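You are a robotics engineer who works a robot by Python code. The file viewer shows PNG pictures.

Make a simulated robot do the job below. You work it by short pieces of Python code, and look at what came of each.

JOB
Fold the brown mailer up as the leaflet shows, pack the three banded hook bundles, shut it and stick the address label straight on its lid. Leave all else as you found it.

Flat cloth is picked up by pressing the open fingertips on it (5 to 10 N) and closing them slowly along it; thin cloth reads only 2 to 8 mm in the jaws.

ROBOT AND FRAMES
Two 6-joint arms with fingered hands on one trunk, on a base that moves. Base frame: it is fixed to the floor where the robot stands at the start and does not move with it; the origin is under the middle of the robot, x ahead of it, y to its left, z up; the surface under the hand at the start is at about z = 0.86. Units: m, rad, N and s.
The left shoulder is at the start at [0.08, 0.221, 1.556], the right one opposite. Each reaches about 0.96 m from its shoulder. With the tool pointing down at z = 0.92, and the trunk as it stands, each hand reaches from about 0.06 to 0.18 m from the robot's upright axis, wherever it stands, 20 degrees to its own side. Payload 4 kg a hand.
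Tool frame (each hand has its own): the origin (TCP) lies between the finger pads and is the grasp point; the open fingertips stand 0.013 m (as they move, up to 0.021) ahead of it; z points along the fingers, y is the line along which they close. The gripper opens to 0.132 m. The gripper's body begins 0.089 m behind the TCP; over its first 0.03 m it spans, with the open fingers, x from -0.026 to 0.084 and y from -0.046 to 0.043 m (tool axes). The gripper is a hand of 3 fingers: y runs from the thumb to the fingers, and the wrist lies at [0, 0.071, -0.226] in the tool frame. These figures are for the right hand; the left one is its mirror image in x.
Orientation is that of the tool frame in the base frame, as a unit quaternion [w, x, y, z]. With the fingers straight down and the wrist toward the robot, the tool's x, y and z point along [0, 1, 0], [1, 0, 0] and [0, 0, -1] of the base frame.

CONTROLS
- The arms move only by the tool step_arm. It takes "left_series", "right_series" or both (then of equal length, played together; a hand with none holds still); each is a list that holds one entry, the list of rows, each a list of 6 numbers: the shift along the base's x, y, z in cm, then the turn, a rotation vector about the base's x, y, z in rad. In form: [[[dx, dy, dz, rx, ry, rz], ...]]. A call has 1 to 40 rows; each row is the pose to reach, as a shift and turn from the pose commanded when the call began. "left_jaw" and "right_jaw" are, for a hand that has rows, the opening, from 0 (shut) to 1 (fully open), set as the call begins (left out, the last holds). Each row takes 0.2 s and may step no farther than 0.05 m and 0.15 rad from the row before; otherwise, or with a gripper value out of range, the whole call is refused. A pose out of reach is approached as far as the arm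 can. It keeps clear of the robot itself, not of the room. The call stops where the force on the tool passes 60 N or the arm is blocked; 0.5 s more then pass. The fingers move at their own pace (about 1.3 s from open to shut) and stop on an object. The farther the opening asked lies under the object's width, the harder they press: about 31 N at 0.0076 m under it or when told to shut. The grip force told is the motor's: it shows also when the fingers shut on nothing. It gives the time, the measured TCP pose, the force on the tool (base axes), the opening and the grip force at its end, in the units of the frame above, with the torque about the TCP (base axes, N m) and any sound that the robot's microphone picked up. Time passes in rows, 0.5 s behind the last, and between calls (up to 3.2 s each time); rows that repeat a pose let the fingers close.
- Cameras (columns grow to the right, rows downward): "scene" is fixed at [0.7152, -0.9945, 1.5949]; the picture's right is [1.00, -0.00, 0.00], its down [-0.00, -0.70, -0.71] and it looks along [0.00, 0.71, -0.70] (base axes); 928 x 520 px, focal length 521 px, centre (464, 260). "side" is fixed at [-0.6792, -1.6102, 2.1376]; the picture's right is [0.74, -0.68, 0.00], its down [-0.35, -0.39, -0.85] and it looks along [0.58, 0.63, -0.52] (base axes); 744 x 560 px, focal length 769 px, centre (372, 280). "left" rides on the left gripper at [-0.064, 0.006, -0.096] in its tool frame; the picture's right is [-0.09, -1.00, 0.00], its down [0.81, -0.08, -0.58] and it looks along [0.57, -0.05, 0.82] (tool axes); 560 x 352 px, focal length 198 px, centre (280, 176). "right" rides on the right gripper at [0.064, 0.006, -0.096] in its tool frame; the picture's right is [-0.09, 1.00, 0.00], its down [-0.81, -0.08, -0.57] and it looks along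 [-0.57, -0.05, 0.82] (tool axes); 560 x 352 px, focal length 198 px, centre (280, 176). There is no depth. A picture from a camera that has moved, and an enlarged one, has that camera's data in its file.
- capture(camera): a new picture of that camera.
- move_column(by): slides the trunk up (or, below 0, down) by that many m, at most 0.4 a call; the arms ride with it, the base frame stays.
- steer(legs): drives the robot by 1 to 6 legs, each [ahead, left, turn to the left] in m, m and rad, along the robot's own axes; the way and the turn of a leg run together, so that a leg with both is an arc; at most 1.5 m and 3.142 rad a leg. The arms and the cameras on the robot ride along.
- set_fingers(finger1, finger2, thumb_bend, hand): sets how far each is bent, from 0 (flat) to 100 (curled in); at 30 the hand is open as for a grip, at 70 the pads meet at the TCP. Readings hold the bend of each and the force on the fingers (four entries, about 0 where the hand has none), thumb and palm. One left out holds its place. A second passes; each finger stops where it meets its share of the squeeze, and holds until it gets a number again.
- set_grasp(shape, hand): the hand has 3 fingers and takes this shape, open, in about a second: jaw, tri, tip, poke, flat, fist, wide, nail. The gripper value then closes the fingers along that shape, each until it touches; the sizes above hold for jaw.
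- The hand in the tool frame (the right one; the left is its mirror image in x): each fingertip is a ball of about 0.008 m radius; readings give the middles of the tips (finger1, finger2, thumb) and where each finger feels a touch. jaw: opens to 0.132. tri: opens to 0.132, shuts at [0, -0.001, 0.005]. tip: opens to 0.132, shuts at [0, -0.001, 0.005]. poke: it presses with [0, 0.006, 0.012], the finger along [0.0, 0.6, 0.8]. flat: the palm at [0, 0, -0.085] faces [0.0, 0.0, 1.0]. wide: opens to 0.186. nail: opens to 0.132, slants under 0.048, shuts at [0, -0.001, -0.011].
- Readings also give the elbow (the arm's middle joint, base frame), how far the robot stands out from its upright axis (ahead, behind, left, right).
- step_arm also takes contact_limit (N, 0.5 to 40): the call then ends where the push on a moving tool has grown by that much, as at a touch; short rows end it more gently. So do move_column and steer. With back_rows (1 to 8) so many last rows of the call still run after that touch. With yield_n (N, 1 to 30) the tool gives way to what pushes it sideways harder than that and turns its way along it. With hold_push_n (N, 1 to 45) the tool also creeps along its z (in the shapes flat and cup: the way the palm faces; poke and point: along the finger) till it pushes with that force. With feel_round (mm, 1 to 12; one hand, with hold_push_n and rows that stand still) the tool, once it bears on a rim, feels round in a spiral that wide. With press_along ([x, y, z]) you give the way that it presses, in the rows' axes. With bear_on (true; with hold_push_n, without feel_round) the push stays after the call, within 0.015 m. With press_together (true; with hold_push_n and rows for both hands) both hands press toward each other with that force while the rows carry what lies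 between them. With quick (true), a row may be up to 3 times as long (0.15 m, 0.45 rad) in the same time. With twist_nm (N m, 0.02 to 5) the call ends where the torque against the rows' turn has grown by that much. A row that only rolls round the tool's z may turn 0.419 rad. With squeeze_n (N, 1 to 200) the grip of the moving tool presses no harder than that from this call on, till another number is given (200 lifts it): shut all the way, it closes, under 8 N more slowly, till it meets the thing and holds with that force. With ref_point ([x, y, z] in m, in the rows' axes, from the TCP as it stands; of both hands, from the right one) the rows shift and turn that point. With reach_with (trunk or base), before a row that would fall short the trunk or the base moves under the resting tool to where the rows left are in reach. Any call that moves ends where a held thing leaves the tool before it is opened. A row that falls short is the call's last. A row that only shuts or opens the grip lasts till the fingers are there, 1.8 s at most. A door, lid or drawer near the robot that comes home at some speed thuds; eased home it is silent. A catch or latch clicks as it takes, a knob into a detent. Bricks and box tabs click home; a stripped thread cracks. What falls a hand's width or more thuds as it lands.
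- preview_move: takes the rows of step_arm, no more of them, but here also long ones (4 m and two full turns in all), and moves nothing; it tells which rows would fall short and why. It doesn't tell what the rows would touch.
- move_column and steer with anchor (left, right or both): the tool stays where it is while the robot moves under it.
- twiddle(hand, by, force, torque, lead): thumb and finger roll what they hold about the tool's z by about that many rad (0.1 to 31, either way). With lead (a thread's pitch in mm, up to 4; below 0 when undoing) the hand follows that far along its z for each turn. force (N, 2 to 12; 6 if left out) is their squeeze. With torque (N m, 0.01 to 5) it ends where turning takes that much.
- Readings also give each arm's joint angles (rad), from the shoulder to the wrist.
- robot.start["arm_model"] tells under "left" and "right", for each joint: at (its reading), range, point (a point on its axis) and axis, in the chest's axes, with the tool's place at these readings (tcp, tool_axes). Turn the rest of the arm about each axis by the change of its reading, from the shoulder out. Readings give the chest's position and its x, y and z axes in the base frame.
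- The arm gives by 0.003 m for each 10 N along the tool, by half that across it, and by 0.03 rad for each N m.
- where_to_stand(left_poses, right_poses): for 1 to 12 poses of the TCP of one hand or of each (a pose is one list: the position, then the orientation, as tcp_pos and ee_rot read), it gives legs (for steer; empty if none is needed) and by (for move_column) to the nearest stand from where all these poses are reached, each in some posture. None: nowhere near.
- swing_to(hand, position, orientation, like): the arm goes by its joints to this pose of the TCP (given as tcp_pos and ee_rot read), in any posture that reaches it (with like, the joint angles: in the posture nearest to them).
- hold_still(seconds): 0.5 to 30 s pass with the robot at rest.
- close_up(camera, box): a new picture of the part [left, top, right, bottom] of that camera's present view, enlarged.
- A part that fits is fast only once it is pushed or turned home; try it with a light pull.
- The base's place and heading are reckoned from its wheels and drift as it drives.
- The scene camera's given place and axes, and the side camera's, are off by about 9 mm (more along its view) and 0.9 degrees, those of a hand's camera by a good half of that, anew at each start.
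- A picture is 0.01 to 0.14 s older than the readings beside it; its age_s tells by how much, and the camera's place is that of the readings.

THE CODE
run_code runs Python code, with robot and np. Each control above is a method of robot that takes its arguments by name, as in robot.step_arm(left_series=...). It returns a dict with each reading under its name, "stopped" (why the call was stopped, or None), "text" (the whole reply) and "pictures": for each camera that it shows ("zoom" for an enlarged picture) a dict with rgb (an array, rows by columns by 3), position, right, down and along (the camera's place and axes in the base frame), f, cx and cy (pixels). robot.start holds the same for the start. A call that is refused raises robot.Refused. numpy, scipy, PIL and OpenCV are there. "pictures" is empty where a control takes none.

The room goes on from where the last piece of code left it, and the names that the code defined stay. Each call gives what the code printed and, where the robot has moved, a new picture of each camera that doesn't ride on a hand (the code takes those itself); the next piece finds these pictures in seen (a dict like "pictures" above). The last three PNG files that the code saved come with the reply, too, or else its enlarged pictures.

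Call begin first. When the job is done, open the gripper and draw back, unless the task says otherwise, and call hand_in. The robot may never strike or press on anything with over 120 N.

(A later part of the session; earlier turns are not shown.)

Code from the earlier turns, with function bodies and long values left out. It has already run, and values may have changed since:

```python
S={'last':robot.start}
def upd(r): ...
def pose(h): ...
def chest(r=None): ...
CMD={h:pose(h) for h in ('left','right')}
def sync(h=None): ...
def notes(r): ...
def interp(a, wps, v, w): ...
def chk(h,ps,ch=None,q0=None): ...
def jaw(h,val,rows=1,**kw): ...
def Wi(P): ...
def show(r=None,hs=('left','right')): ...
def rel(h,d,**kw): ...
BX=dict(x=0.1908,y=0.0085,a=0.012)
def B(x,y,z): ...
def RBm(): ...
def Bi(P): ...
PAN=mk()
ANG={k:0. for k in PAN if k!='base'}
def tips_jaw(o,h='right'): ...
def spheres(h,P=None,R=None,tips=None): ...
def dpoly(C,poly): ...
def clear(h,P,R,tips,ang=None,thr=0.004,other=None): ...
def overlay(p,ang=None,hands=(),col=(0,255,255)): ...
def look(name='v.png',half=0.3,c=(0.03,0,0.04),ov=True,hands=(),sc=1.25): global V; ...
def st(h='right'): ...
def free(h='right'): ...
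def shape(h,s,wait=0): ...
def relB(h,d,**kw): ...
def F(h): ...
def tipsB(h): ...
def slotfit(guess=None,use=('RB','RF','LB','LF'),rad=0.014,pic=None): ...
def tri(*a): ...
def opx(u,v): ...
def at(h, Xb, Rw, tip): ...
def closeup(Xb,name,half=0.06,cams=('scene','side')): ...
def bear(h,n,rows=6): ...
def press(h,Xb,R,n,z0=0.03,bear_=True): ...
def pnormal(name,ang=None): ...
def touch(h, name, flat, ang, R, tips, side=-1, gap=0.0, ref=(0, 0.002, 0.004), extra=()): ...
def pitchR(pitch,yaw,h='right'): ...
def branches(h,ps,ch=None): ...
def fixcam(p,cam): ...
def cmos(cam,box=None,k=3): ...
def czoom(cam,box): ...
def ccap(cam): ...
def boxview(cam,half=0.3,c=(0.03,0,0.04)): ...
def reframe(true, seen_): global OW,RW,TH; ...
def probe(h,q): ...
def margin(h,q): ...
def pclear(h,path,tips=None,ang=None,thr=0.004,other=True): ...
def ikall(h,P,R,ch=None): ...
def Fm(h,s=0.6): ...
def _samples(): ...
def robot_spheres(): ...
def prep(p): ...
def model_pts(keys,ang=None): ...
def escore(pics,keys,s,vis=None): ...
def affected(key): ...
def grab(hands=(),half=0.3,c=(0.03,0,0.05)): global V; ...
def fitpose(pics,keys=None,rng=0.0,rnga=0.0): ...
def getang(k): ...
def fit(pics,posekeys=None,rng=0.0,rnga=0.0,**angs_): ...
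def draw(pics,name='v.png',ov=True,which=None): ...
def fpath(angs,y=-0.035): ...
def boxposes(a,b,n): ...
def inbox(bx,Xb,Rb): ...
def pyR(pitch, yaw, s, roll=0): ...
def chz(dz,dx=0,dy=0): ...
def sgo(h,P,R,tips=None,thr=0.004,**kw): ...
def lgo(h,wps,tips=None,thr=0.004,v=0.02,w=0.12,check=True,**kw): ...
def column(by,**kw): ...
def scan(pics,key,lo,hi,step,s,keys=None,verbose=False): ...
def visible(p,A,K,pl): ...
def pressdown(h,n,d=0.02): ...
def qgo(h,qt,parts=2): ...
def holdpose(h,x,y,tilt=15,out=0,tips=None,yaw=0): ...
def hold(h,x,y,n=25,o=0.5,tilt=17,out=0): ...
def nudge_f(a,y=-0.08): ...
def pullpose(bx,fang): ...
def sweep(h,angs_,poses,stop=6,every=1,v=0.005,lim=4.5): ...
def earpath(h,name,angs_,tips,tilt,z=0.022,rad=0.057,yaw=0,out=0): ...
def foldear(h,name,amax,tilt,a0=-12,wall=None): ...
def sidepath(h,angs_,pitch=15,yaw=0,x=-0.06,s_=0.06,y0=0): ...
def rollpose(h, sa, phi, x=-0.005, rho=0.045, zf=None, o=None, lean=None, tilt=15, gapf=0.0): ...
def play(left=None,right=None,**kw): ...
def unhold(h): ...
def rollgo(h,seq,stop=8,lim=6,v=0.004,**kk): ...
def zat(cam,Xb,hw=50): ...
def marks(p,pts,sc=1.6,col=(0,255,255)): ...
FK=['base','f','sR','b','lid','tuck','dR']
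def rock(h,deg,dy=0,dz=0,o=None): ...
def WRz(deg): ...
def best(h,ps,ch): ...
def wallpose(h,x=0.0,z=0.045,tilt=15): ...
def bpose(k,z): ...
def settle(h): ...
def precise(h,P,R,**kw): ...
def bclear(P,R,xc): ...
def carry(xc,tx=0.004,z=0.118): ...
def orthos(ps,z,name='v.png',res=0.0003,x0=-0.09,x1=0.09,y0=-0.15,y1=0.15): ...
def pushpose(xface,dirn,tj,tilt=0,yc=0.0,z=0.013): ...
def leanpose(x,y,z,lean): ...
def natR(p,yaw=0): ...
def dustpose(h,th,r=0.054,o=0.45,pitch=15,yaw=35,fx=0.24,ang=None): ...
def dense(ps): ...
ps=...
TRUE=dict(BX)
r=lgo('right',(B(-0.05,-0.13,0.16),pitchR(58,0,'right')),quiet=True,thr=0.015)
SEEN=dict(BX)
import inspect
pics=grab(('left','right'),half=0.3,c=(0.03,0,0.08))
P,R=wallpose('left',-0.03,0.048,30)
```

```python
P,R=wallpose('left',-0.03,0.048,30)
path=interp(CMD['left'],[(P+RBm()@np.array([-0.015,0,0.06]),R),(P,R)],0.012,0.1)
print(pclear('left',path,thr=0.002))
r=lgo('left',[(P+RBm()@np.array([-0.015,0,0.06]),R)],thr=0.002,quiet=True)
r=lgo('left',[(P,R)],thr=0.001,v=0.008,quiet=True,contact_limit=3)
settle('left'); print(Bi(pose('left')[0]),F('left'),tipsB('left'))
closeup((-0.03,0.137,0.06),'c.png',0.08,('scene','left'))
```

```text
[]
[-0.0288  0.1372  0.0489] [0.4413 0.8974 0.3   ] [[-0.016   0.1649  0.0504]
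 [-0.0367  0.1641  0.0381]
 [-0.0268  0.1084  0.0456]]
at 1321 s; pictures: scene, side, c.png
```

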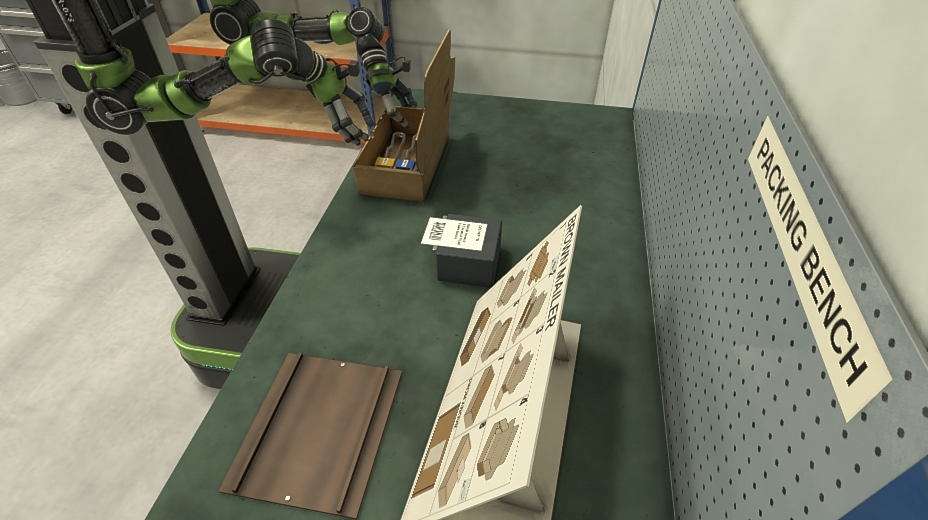

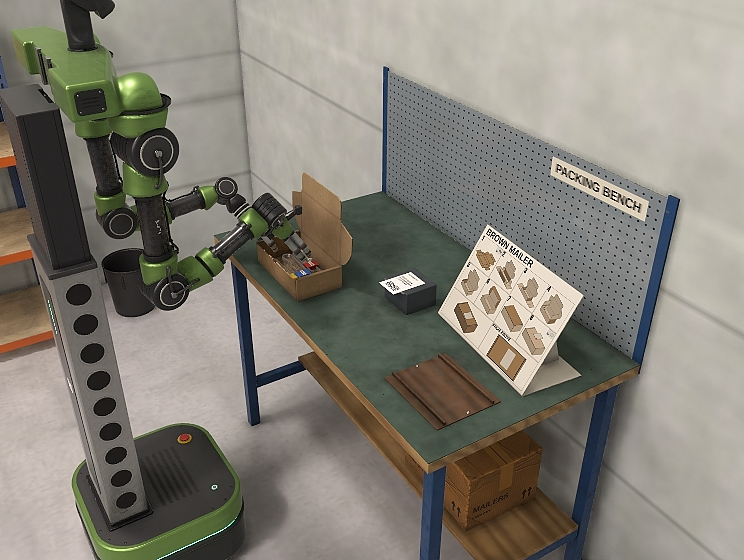

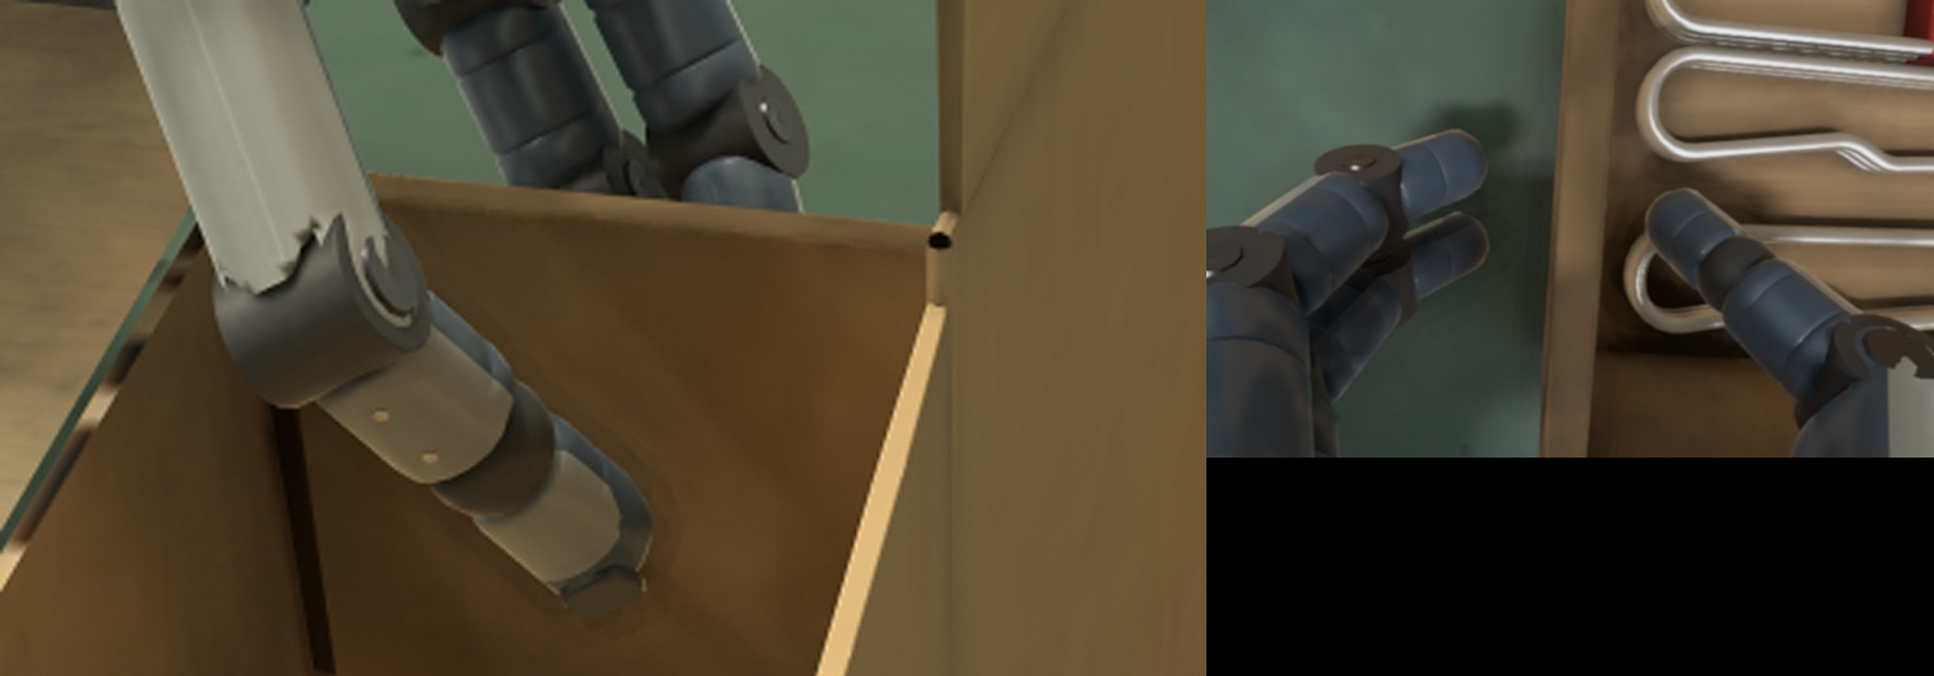

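```python
r=jaw('left',0,rows=8,squeeze_n=26); show(r,('left',))
r=rel('left',[0,0,-0.004],v=0.002,quiet=True,hold=2); show(r,('left',)); print(Bi(pose('left')[0]),r['left_torque'])
ths=list(range(-10,131,10))
ps=[dustpose('right',t) for t in ths]
for t,(P,R) in zip(ths,ps):
    print(t,Bi(P).round(3),clear('right',P,R,tips_jaw(0.45),dict(dR=t),0.003,spheres('left')))
print(chk('right',interp(CMD['right'],ps,0.02,0.1)))
```

```text
left pW [0.1016 0.0679 0.0486] y [ 0.01  1.   -0.  ] z [ 0.5  -0.01 -0.87] FW [ 1.5 -1.  -0.6] op 0.0069 g 25.7
left pW [0.1015 0.068  0.0482] y [ 0.01  1.   -0.  ] z [ 0.5  -0.01 -0.86] FW [ 2.8 -0.8  7.1] op 0.0069 g 26.0
Traceback (most recent call last):
  File "code166", line 2, in <module>
    r=rel('left',[0,0,-0.004],v=0.002,quiet=True,hold=2); show(r,('left',)); print(Bi(pose('left')[0]),r['left_torque'])
                                                                                                       ~^^^^^^^^^^^^^^^
KeyError: 'left_torque'
at 1325 s; pictures: scene, side
```

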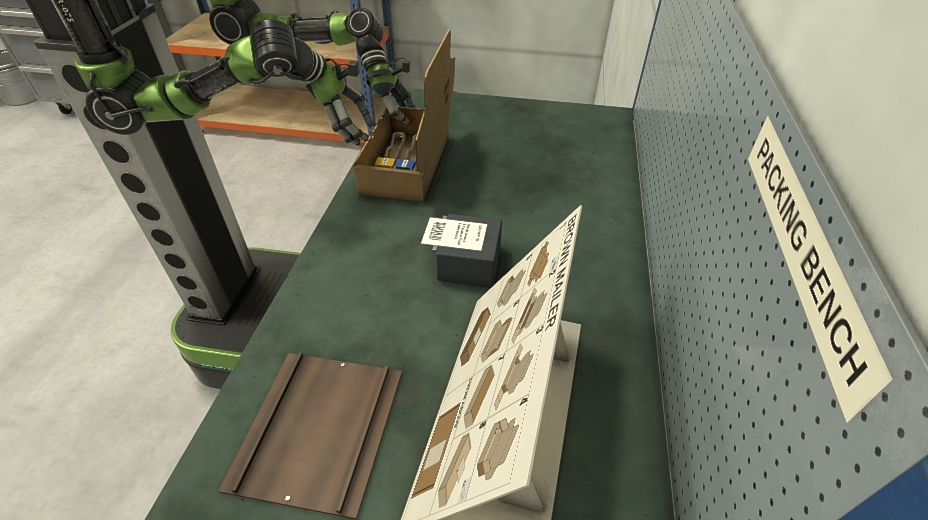

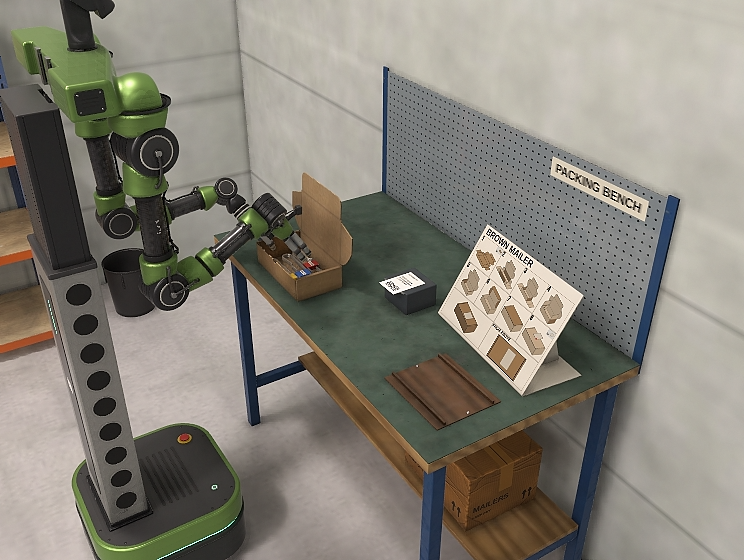

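```python
print([k for k in S['last'] if k.startswith('left')])
ths=list(range(-10,131,10))
ps=[dustpose('right',t) for t in ths]
for t,(P,R) in zip(ths,ps):
    print(t,Bi(P).round(3),clear('right',P,R,tips_jaw(0.45),dict(dR=t),0.003,spheres('left')))
print(chk('right',interp(CMD['right'],ps,0.02,0.1)))
```

```text
['left_tcp_pos', 'left_ee_rot', 'left_force', 'left_mean force', 'left_ft_torque', 'left_opening', 'left_grip_force', 'left_shape', 'left_bend', 'left_finger forces', 'left_fingertips', 'left_touch', 'left_joint angles', 'left_elbow', "left joints allow a turn about the tool's z of"]
-10 [ 0.08  -0.153  0.165] {'dR': ('f2c', -7.0)}
0 [ 0.07  -0.156  0.166] {'dR': ('f2c', -4.9)}
10 [ 0.061 -0.157  0.166] {'dR': ('f2c', -2.7)}
20 [ 0.051 -0.156  0.167] {'dR': ('f2c', -0.9)}
30 [ 0.042 -0.154  0.167] {'dR': ('f2c', -0.5)}
40 [ 0.033 -0.15   0.168] {'dR': ('f2c', -0.0)}
50 [ 0.025 -0.144  0.168] {'dR': ('f1c', 0.2)}
60 [ 0.019 -0.137  0.168] {'dR': ('f1c', -0.3)}
70 [ 0.013 -0.13   0.169] {'dR': ('f1c', -0.7)}
80 [ 0.009 -0.121  0.169] {'dR': ('f1c', -1.1)}
90 [ 0.007 -0.112  0.169] {'dR': ('f1c', -1.5)}
100 [ 0.006 -0.102  0.169] {'dR': ('f1c', -1.8)}
110 [ 0.006 -0.093  0.169] {'dR': ('f1c', -2.0)}
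120 [ 0.009 -0.083  0.169] {'dR': ('f1c', -2.2)}
130 [ 0.013 -0.075  0.169] {'dR': ('f1c', -2.3)}
(array([ 0.0791, -0.0546,  0.    ,  1.6932,  1.3561, -1.4071,  0.2769]), 0.25, [])
at 1325 s; pictures: none, as the robot has not moved
```

```python
jaw('right',0.45,rows=3)
P,R=dustpose('right',-16,r=0.057)
oy=RBm()@np.array([0,-1,0]); ox=RBm()@np.array([1,0,0])
wps=[(P+oy*0.035-ox*0.09,R),(P+oy*0.035,R),(P,R)]
path=interp(CMD['right'],wps,0.01,0.1)
print(pclear('right',path,thr=0.003)); print(Bi(P),S['last']['right_fingertips'])
r=lgo('right',wps[:2],thr=0.003,quiet=True)
if r is not None:
    settle('right'); print(Bi(pose('right')[0]),F('right'))
    pics=grab(('right',),half=0.16,c=(0.06,-0.15,0.16)); draw(pics,'v.png',True)
```

```text
[]
[ 0.0856 -0.154   0.165 ] [[0.0123, 0.0379, 0.0048], [-0.0115, 0.0368, 0.005], [0.0008, -0.0394, 0.0049]]
[ 0.086  -0.1903  0.1656] [-0.0241 -0.4116  0.    ]
at 1330 s; pictures: scene, side, v.png
```

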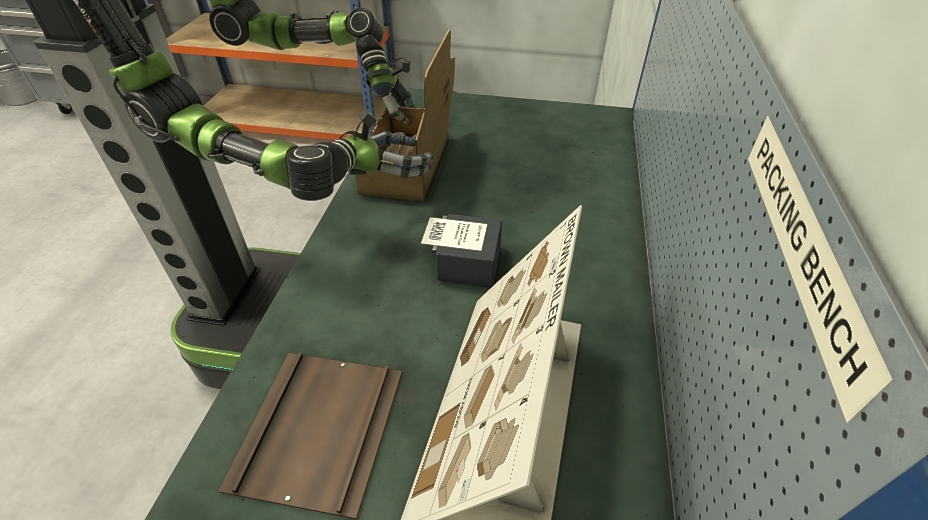

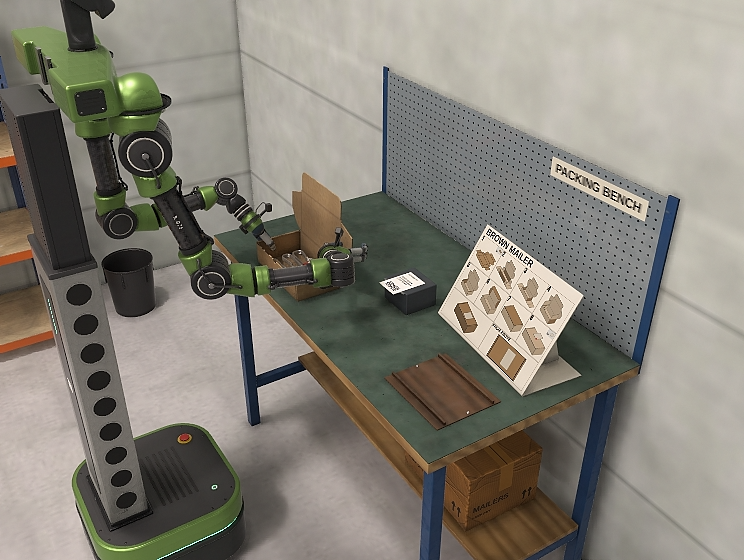

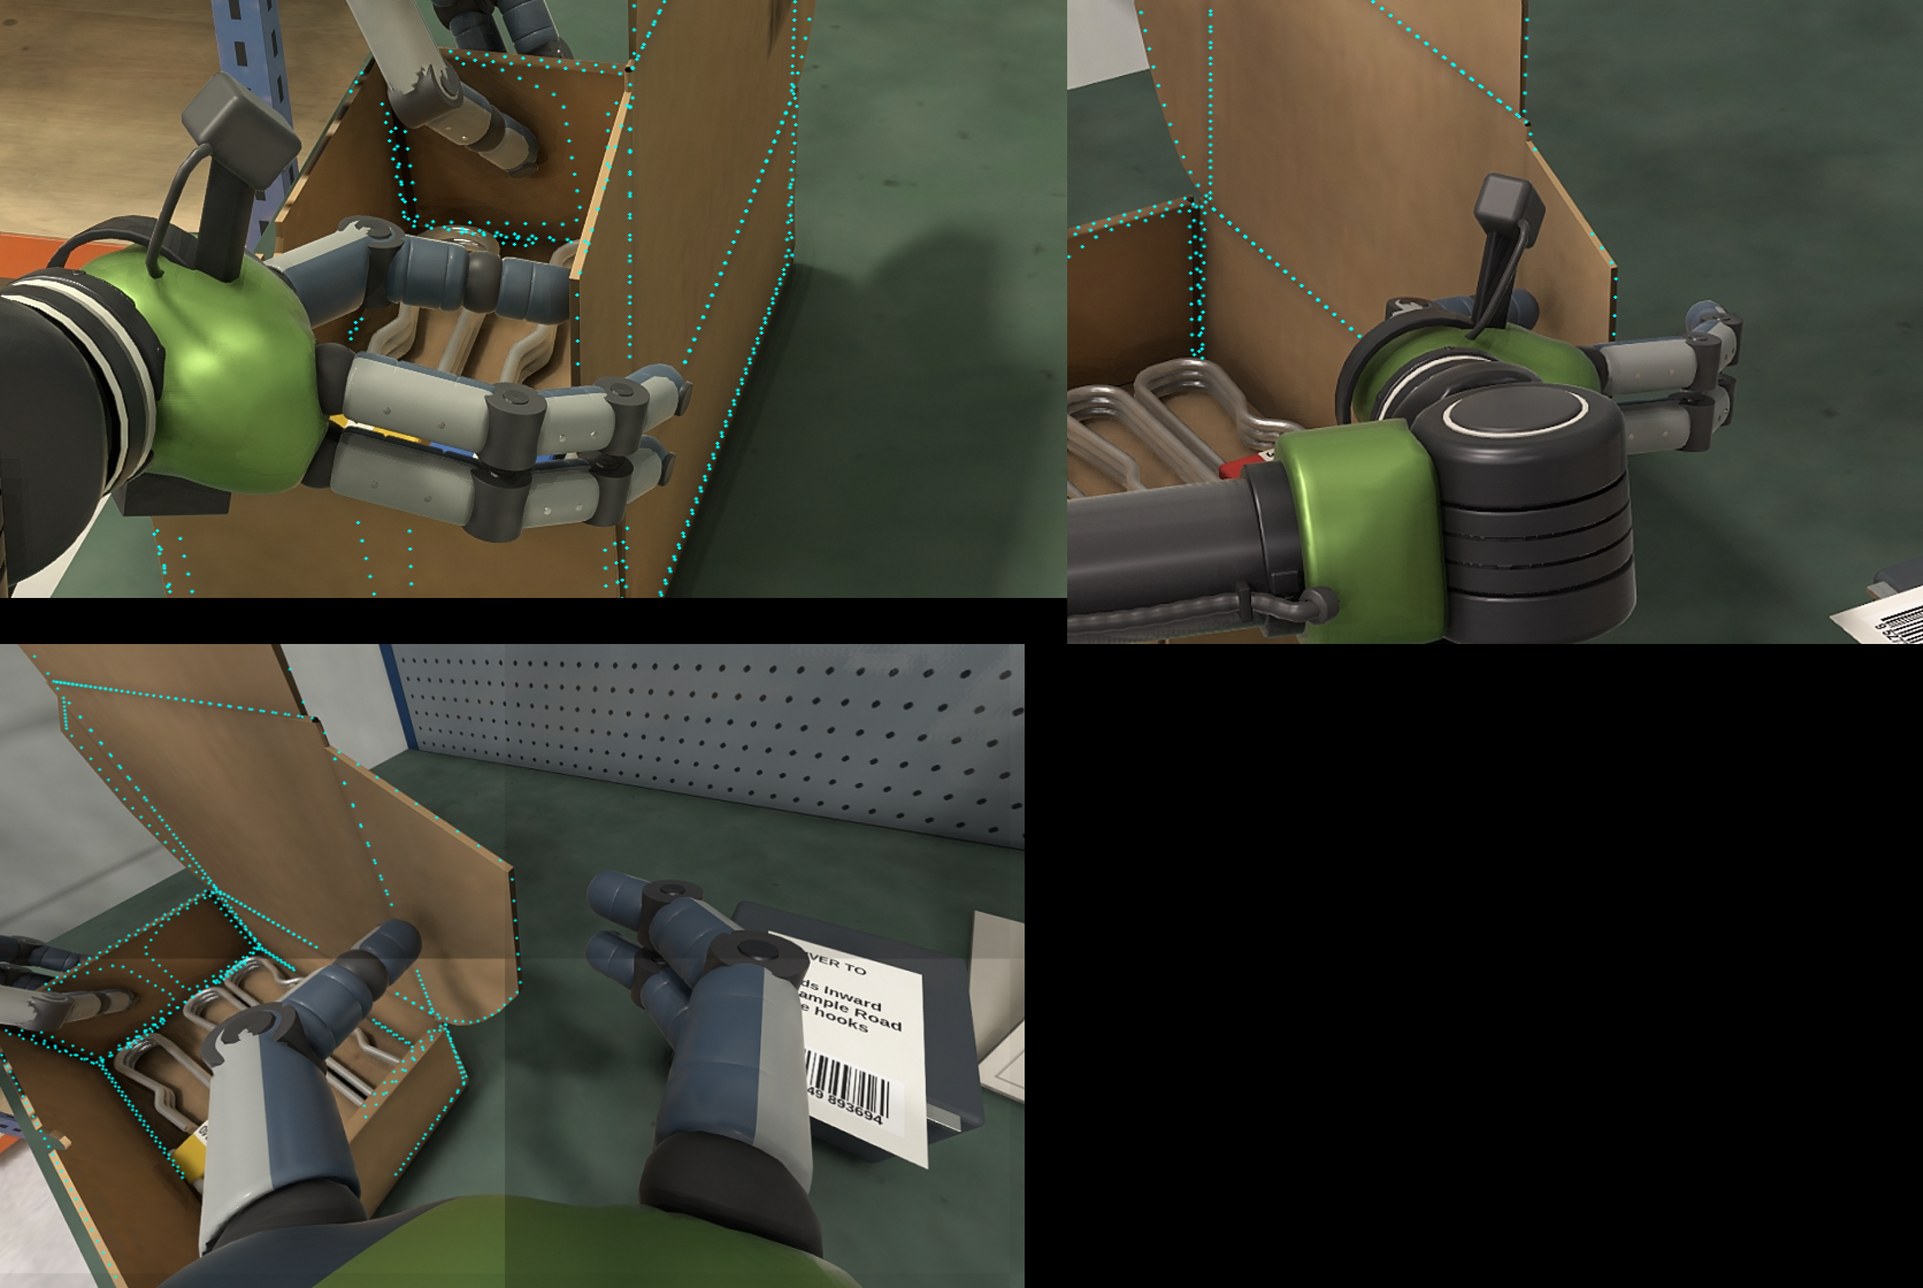

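```python
r=lgo('right',wps[2:],thr=0.002,v=0.01,quiet=True,contact_limit=3)
ths=[-8,0,10,20,30,40,50]
ok=sweep('right',ths,[dustpose('right',t,r=0.054) for t in ths],stop=8,lim=6)
print(F('left'),Bi(pose('left')[0]))
pics=grab(('right',),half=0.2,c=(0.04,-0.1,0.15))
print(fit(pics,[],lid=(-3,25),b=(84,92),dR=(20,70))); draw(pics,'v.png',True)
```

```text
-8:[-0.4, 0.2, -1.1] 0:[0.5, 0.4, -0.5] 10:[0.8, 0.2, -0.6] 20:[1.6, 0.5, -0.7] 30:[2.3, -0.1, -0.7] 40:[1.8, -2.3, -0.4] 50:[2.1, -2.5, 0.2]
[0.1094 1.0383 6.9   ] [-0.0296  0.1373  0.0478]
{'x': 0.1294, 'y': -0.0713, 'a': -0.0107} {'f': 85.0, 'b': 86.0, 'lid': 14.5, 'eFL': 90, 'eBL': 90, 'sL': 89, 'qL': 90, 'rL': 90, 'eFR': 90, 'eBR': 90, 'sR': 89, 'qR': 90, 'rR': 90, 'dR': 38.0}
None
at 1339 s; pictures: scene, side, v.png
```

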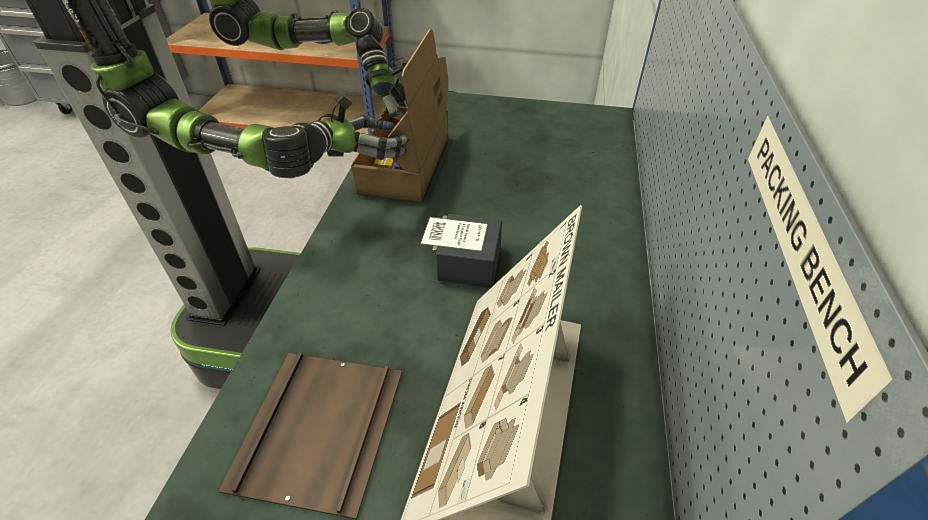

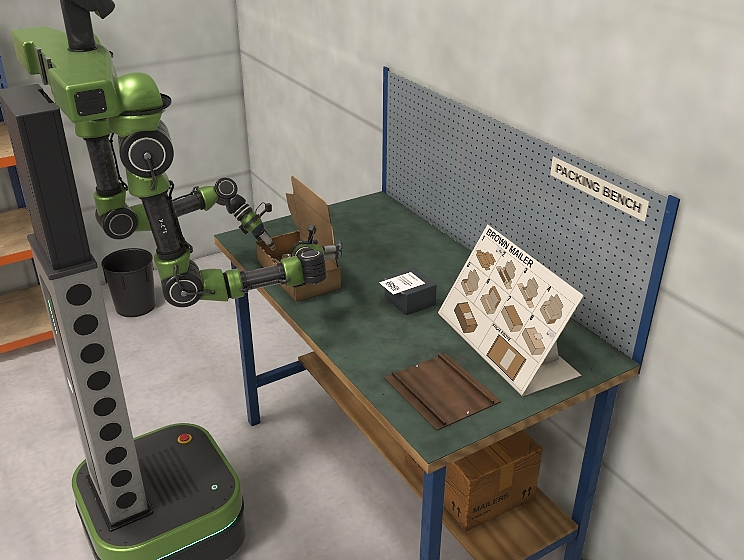

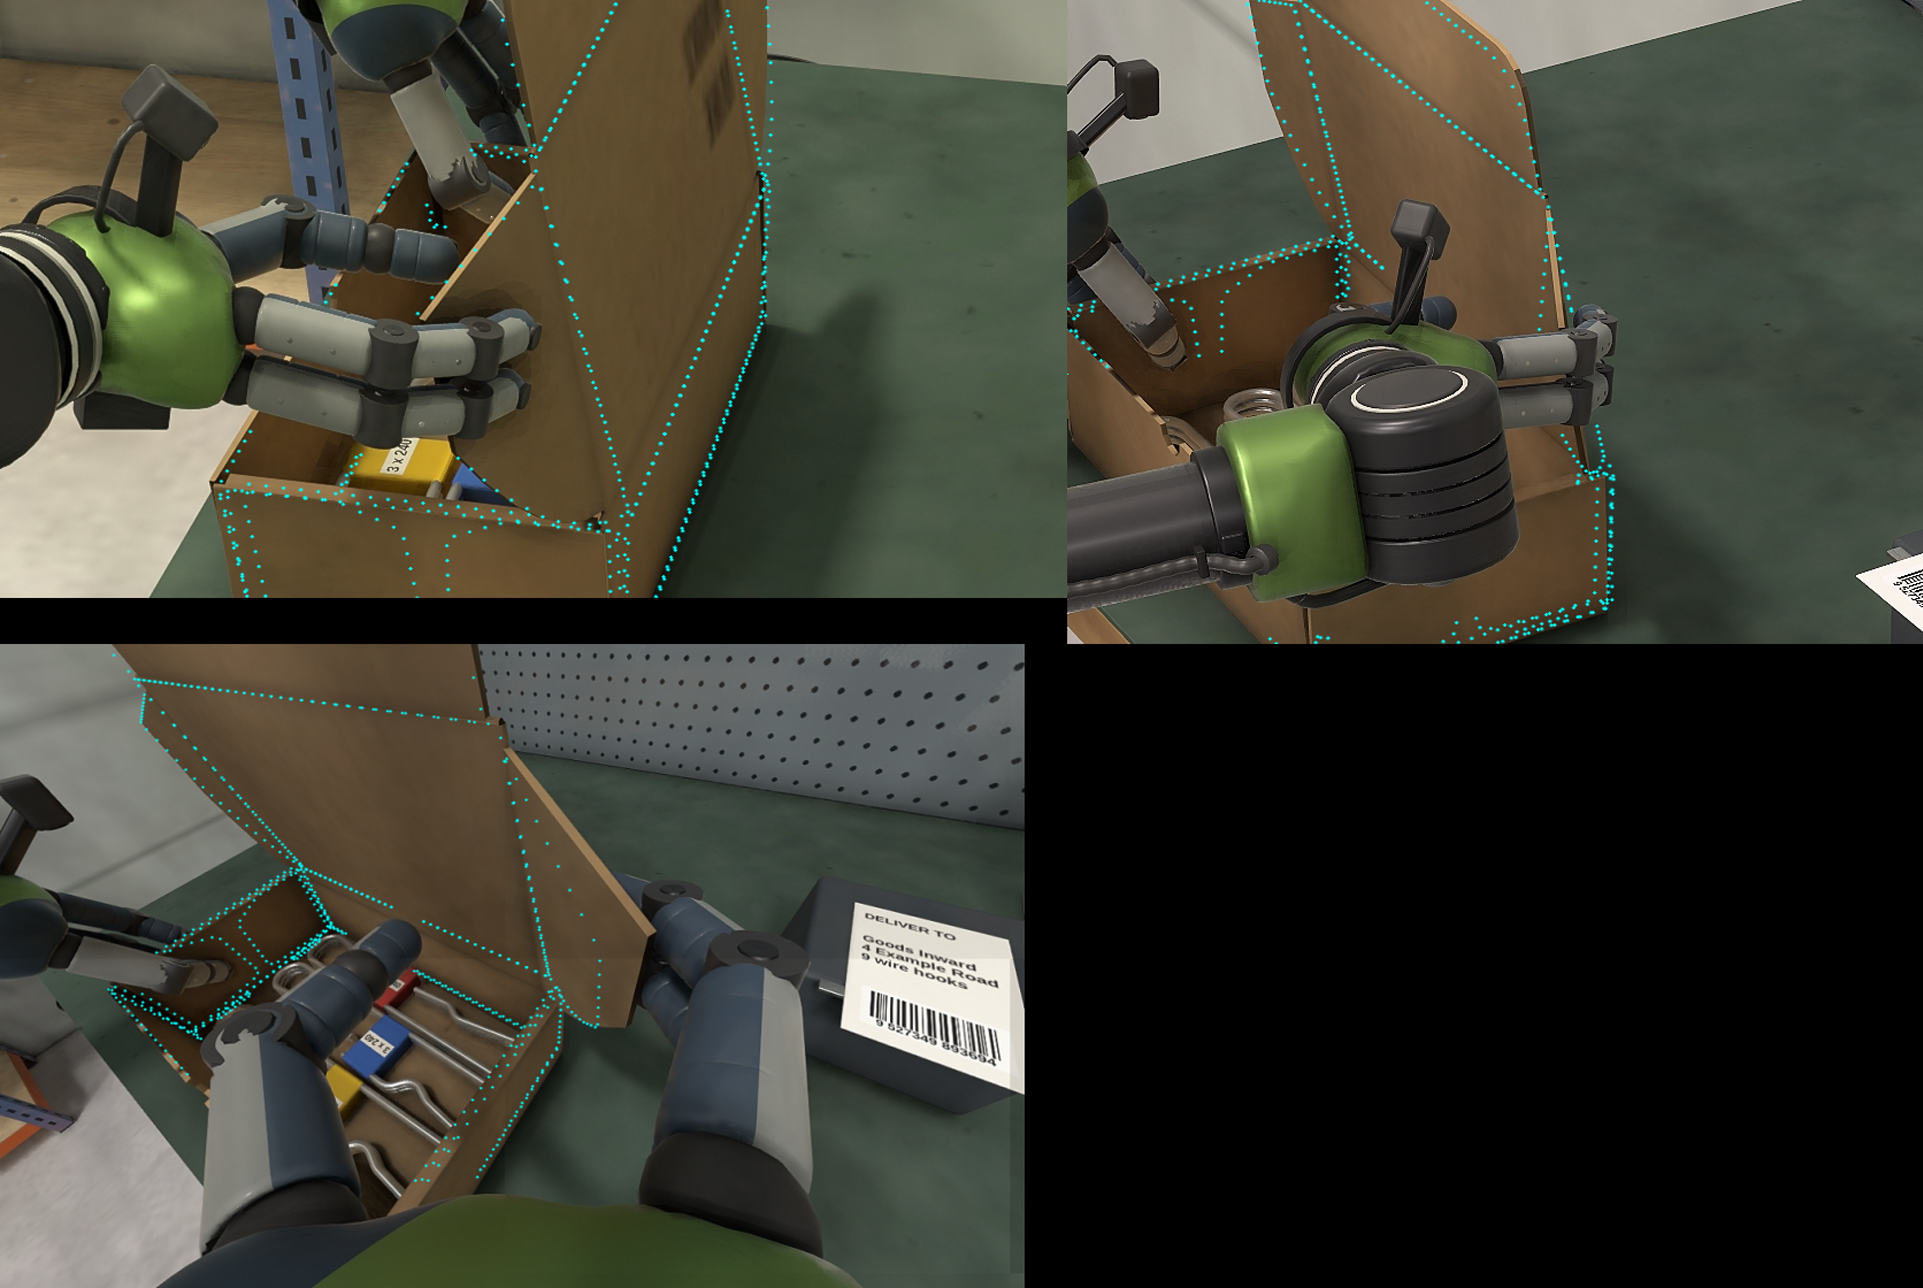

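```python
ths=[40,50,60,70,80]
ps=[dustpose('right',t,r=0.05,ang=dict(lid=l)) for t,l in zip(ths,[12,11,10,8,6])]
print([Bi(p[0]).round(3) for p in ps], Bi(CMD['right'][0]))
ok=sweep('right',ths,ps,stop=8,lim=6)
print(F('left'),Bi(pose('left')[0]))
pics=grab(('right',),half=0.2,c=(0.04,-0.1,0.15))
print(fit(pics,[],lid=(-3,25),dR=(60,100))); draw(pics,'v.png',True)
```

```text
[array([ 0.019, -0.146,  0.162]), array([ 0.013, -0.142,  0.162]), array([ 0.008, -0.135,  0.162]), array([ 0.006, -0.128,  0.163]), array([ 0.005, -0.12 ,  0.165])] [ 0.0255 -0.1441  0.1681]
40:[1.9, -0.6, 2.1] 50:[1.1, -2.1, 0.2] 60:[1.6, -3.6, -0.2] 70:[1.1, -2.6, 0.8] 80:[0.5, -3.2, 1.0]
[ 1.3331 -0.0538  6.6   ] [-0.0296  0.1373  0.0478]
{'x': 0.1294, 'y': -0.0713, 'a': -0.0107} {'f': 85.0, 'b': 86.0, 'lid': 13.0, 'eFL': 90, 'eBL': 90, 'sL': 89, 'qL': 90, 'rL': 90, 'eFR': 90, 'eBR': 90, 'sR': 89, 'qR': 90, 'rR': 90, 'dR': 78.5}
None
at 1344 s; pictures: scene, side, v.png
```

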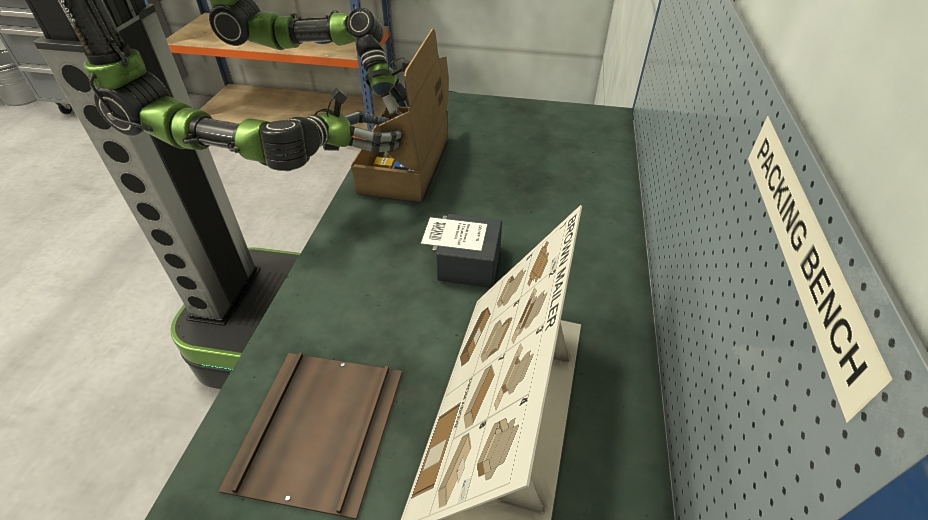

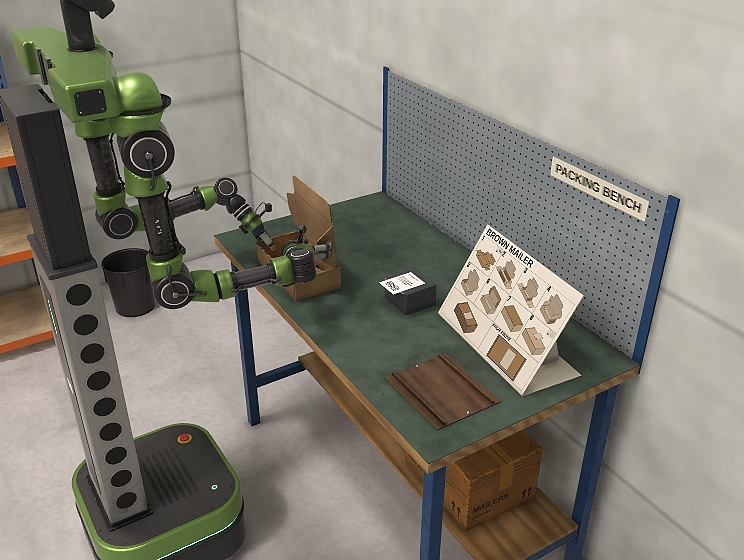

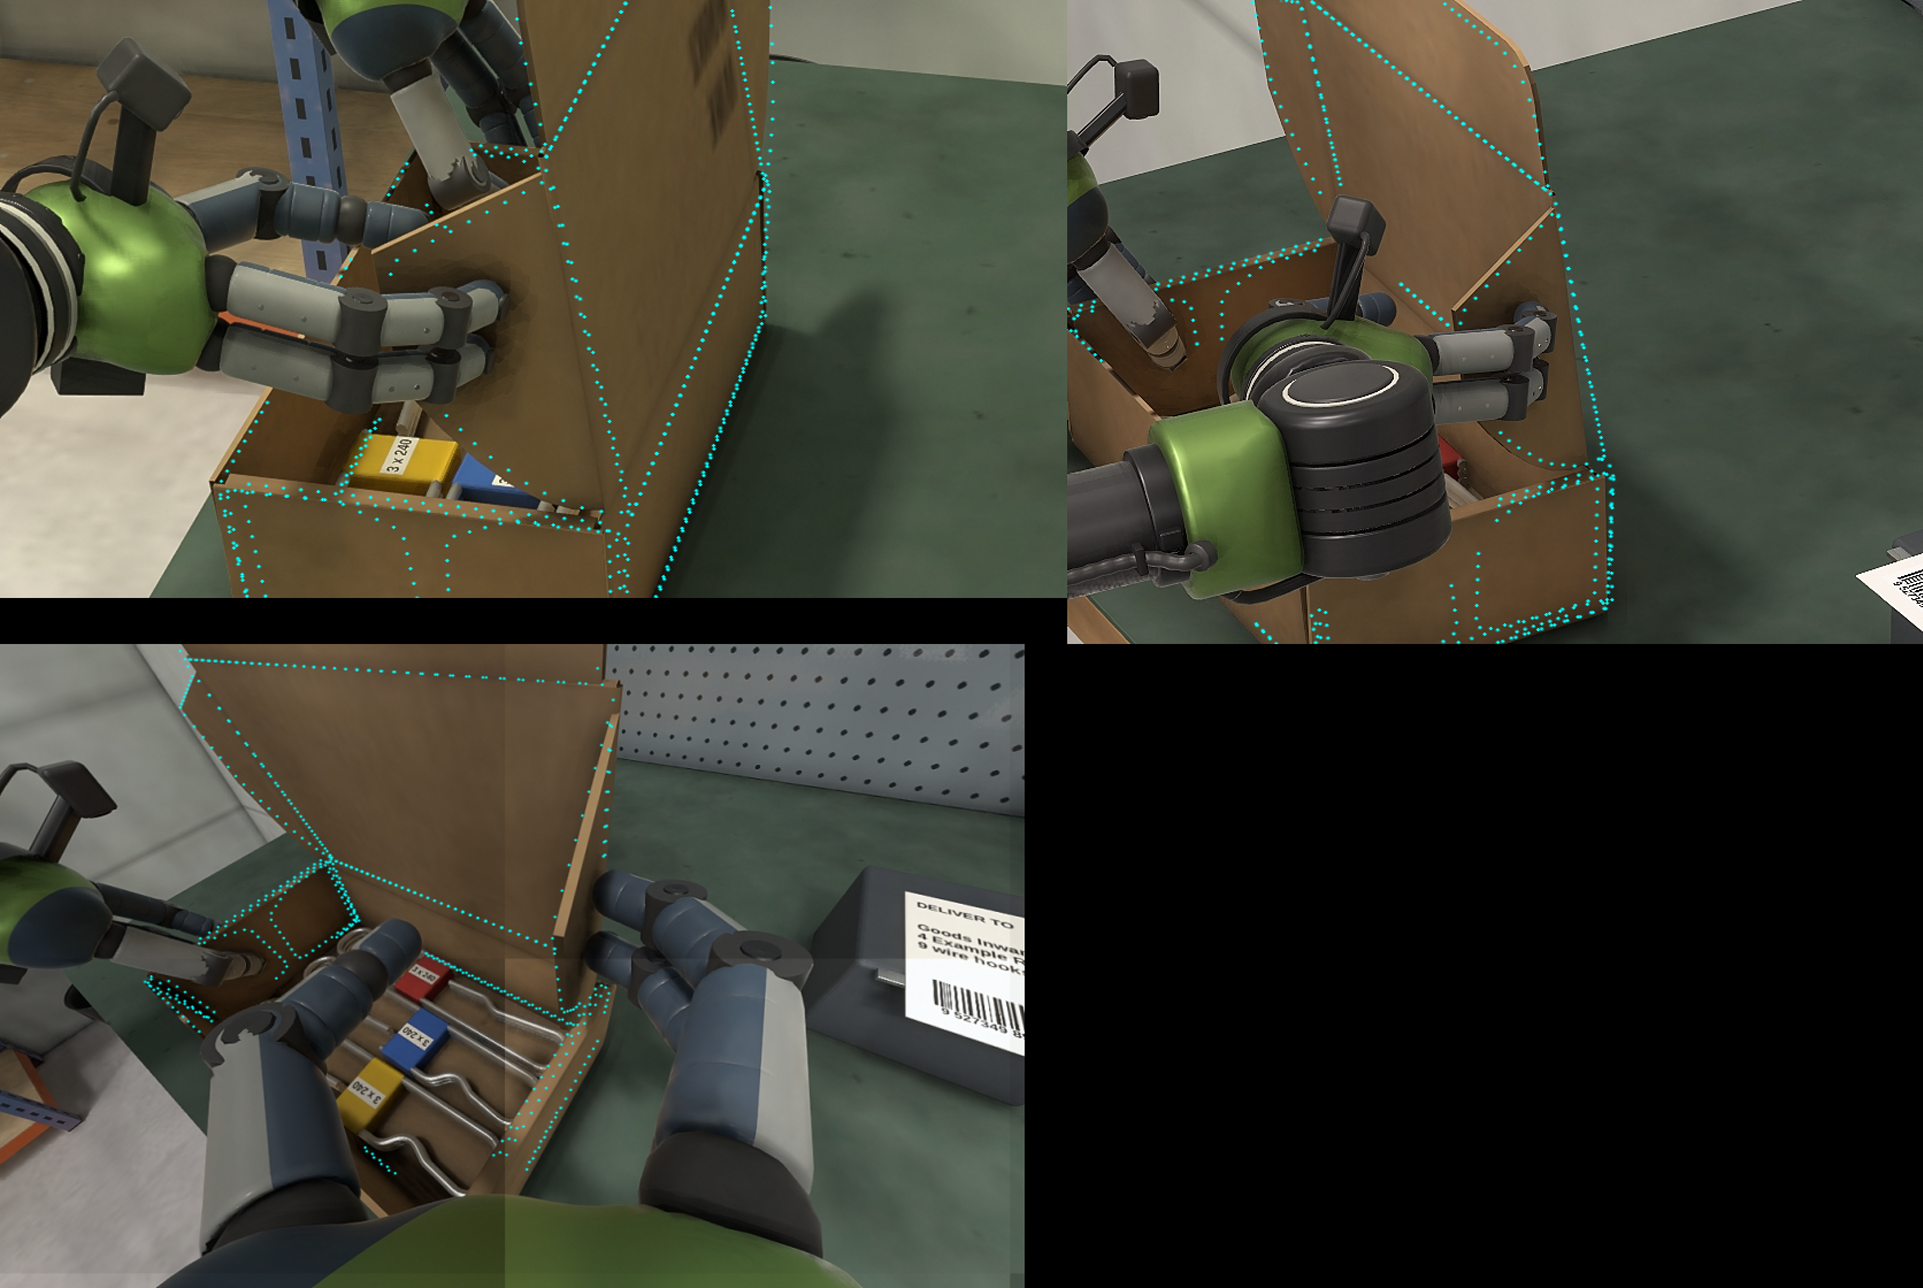

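```python
ths=[90,100,110,118,125]
ps=[dustpose('right',t,r=0.05,ang=dict(lid=l)) for t,l in zip(ths,[6,5,4,3,2])]
ok=sweep('right',ths,ps,stop=8,lim=6)
print(F('left'),Bi(pose('left')[0]))
pics=grab(('right',),half=0.2,c=(0.04,-0.1,0.15))
print(fit(pics,[],lid=(-8,20),dR=(105,140))); draw(pics,'v.png',True)
```

```text
90:[1.0, -1.7, 0.1] 100:[0.8, -5.1, -0.5] 110:[-0.9, -1.4, 0.4] 118:[-1.0, -2.5, 1.6] 125:[-1.2, -3.0, 0.2]
[0.6193 1.0327 6.7   ] [-0.0296  0.1375  0.0478]
{'x': 0.1294, 'y': -0.0713, 'a': -0.0107} {'f': 85.0, 'b': 86.0, 'lid': 3.0, 'eFL': 90, 'eBL': 90, 'sL': 89, 'qL': 90, 'rL': 90, 'eFR': 90, 'eBR': 90, 'sR': 89, 'qR': 90, 'rR': 90, 'dR': 142.0}
None
at 1350 s; pictures: scene, side, v.png
```

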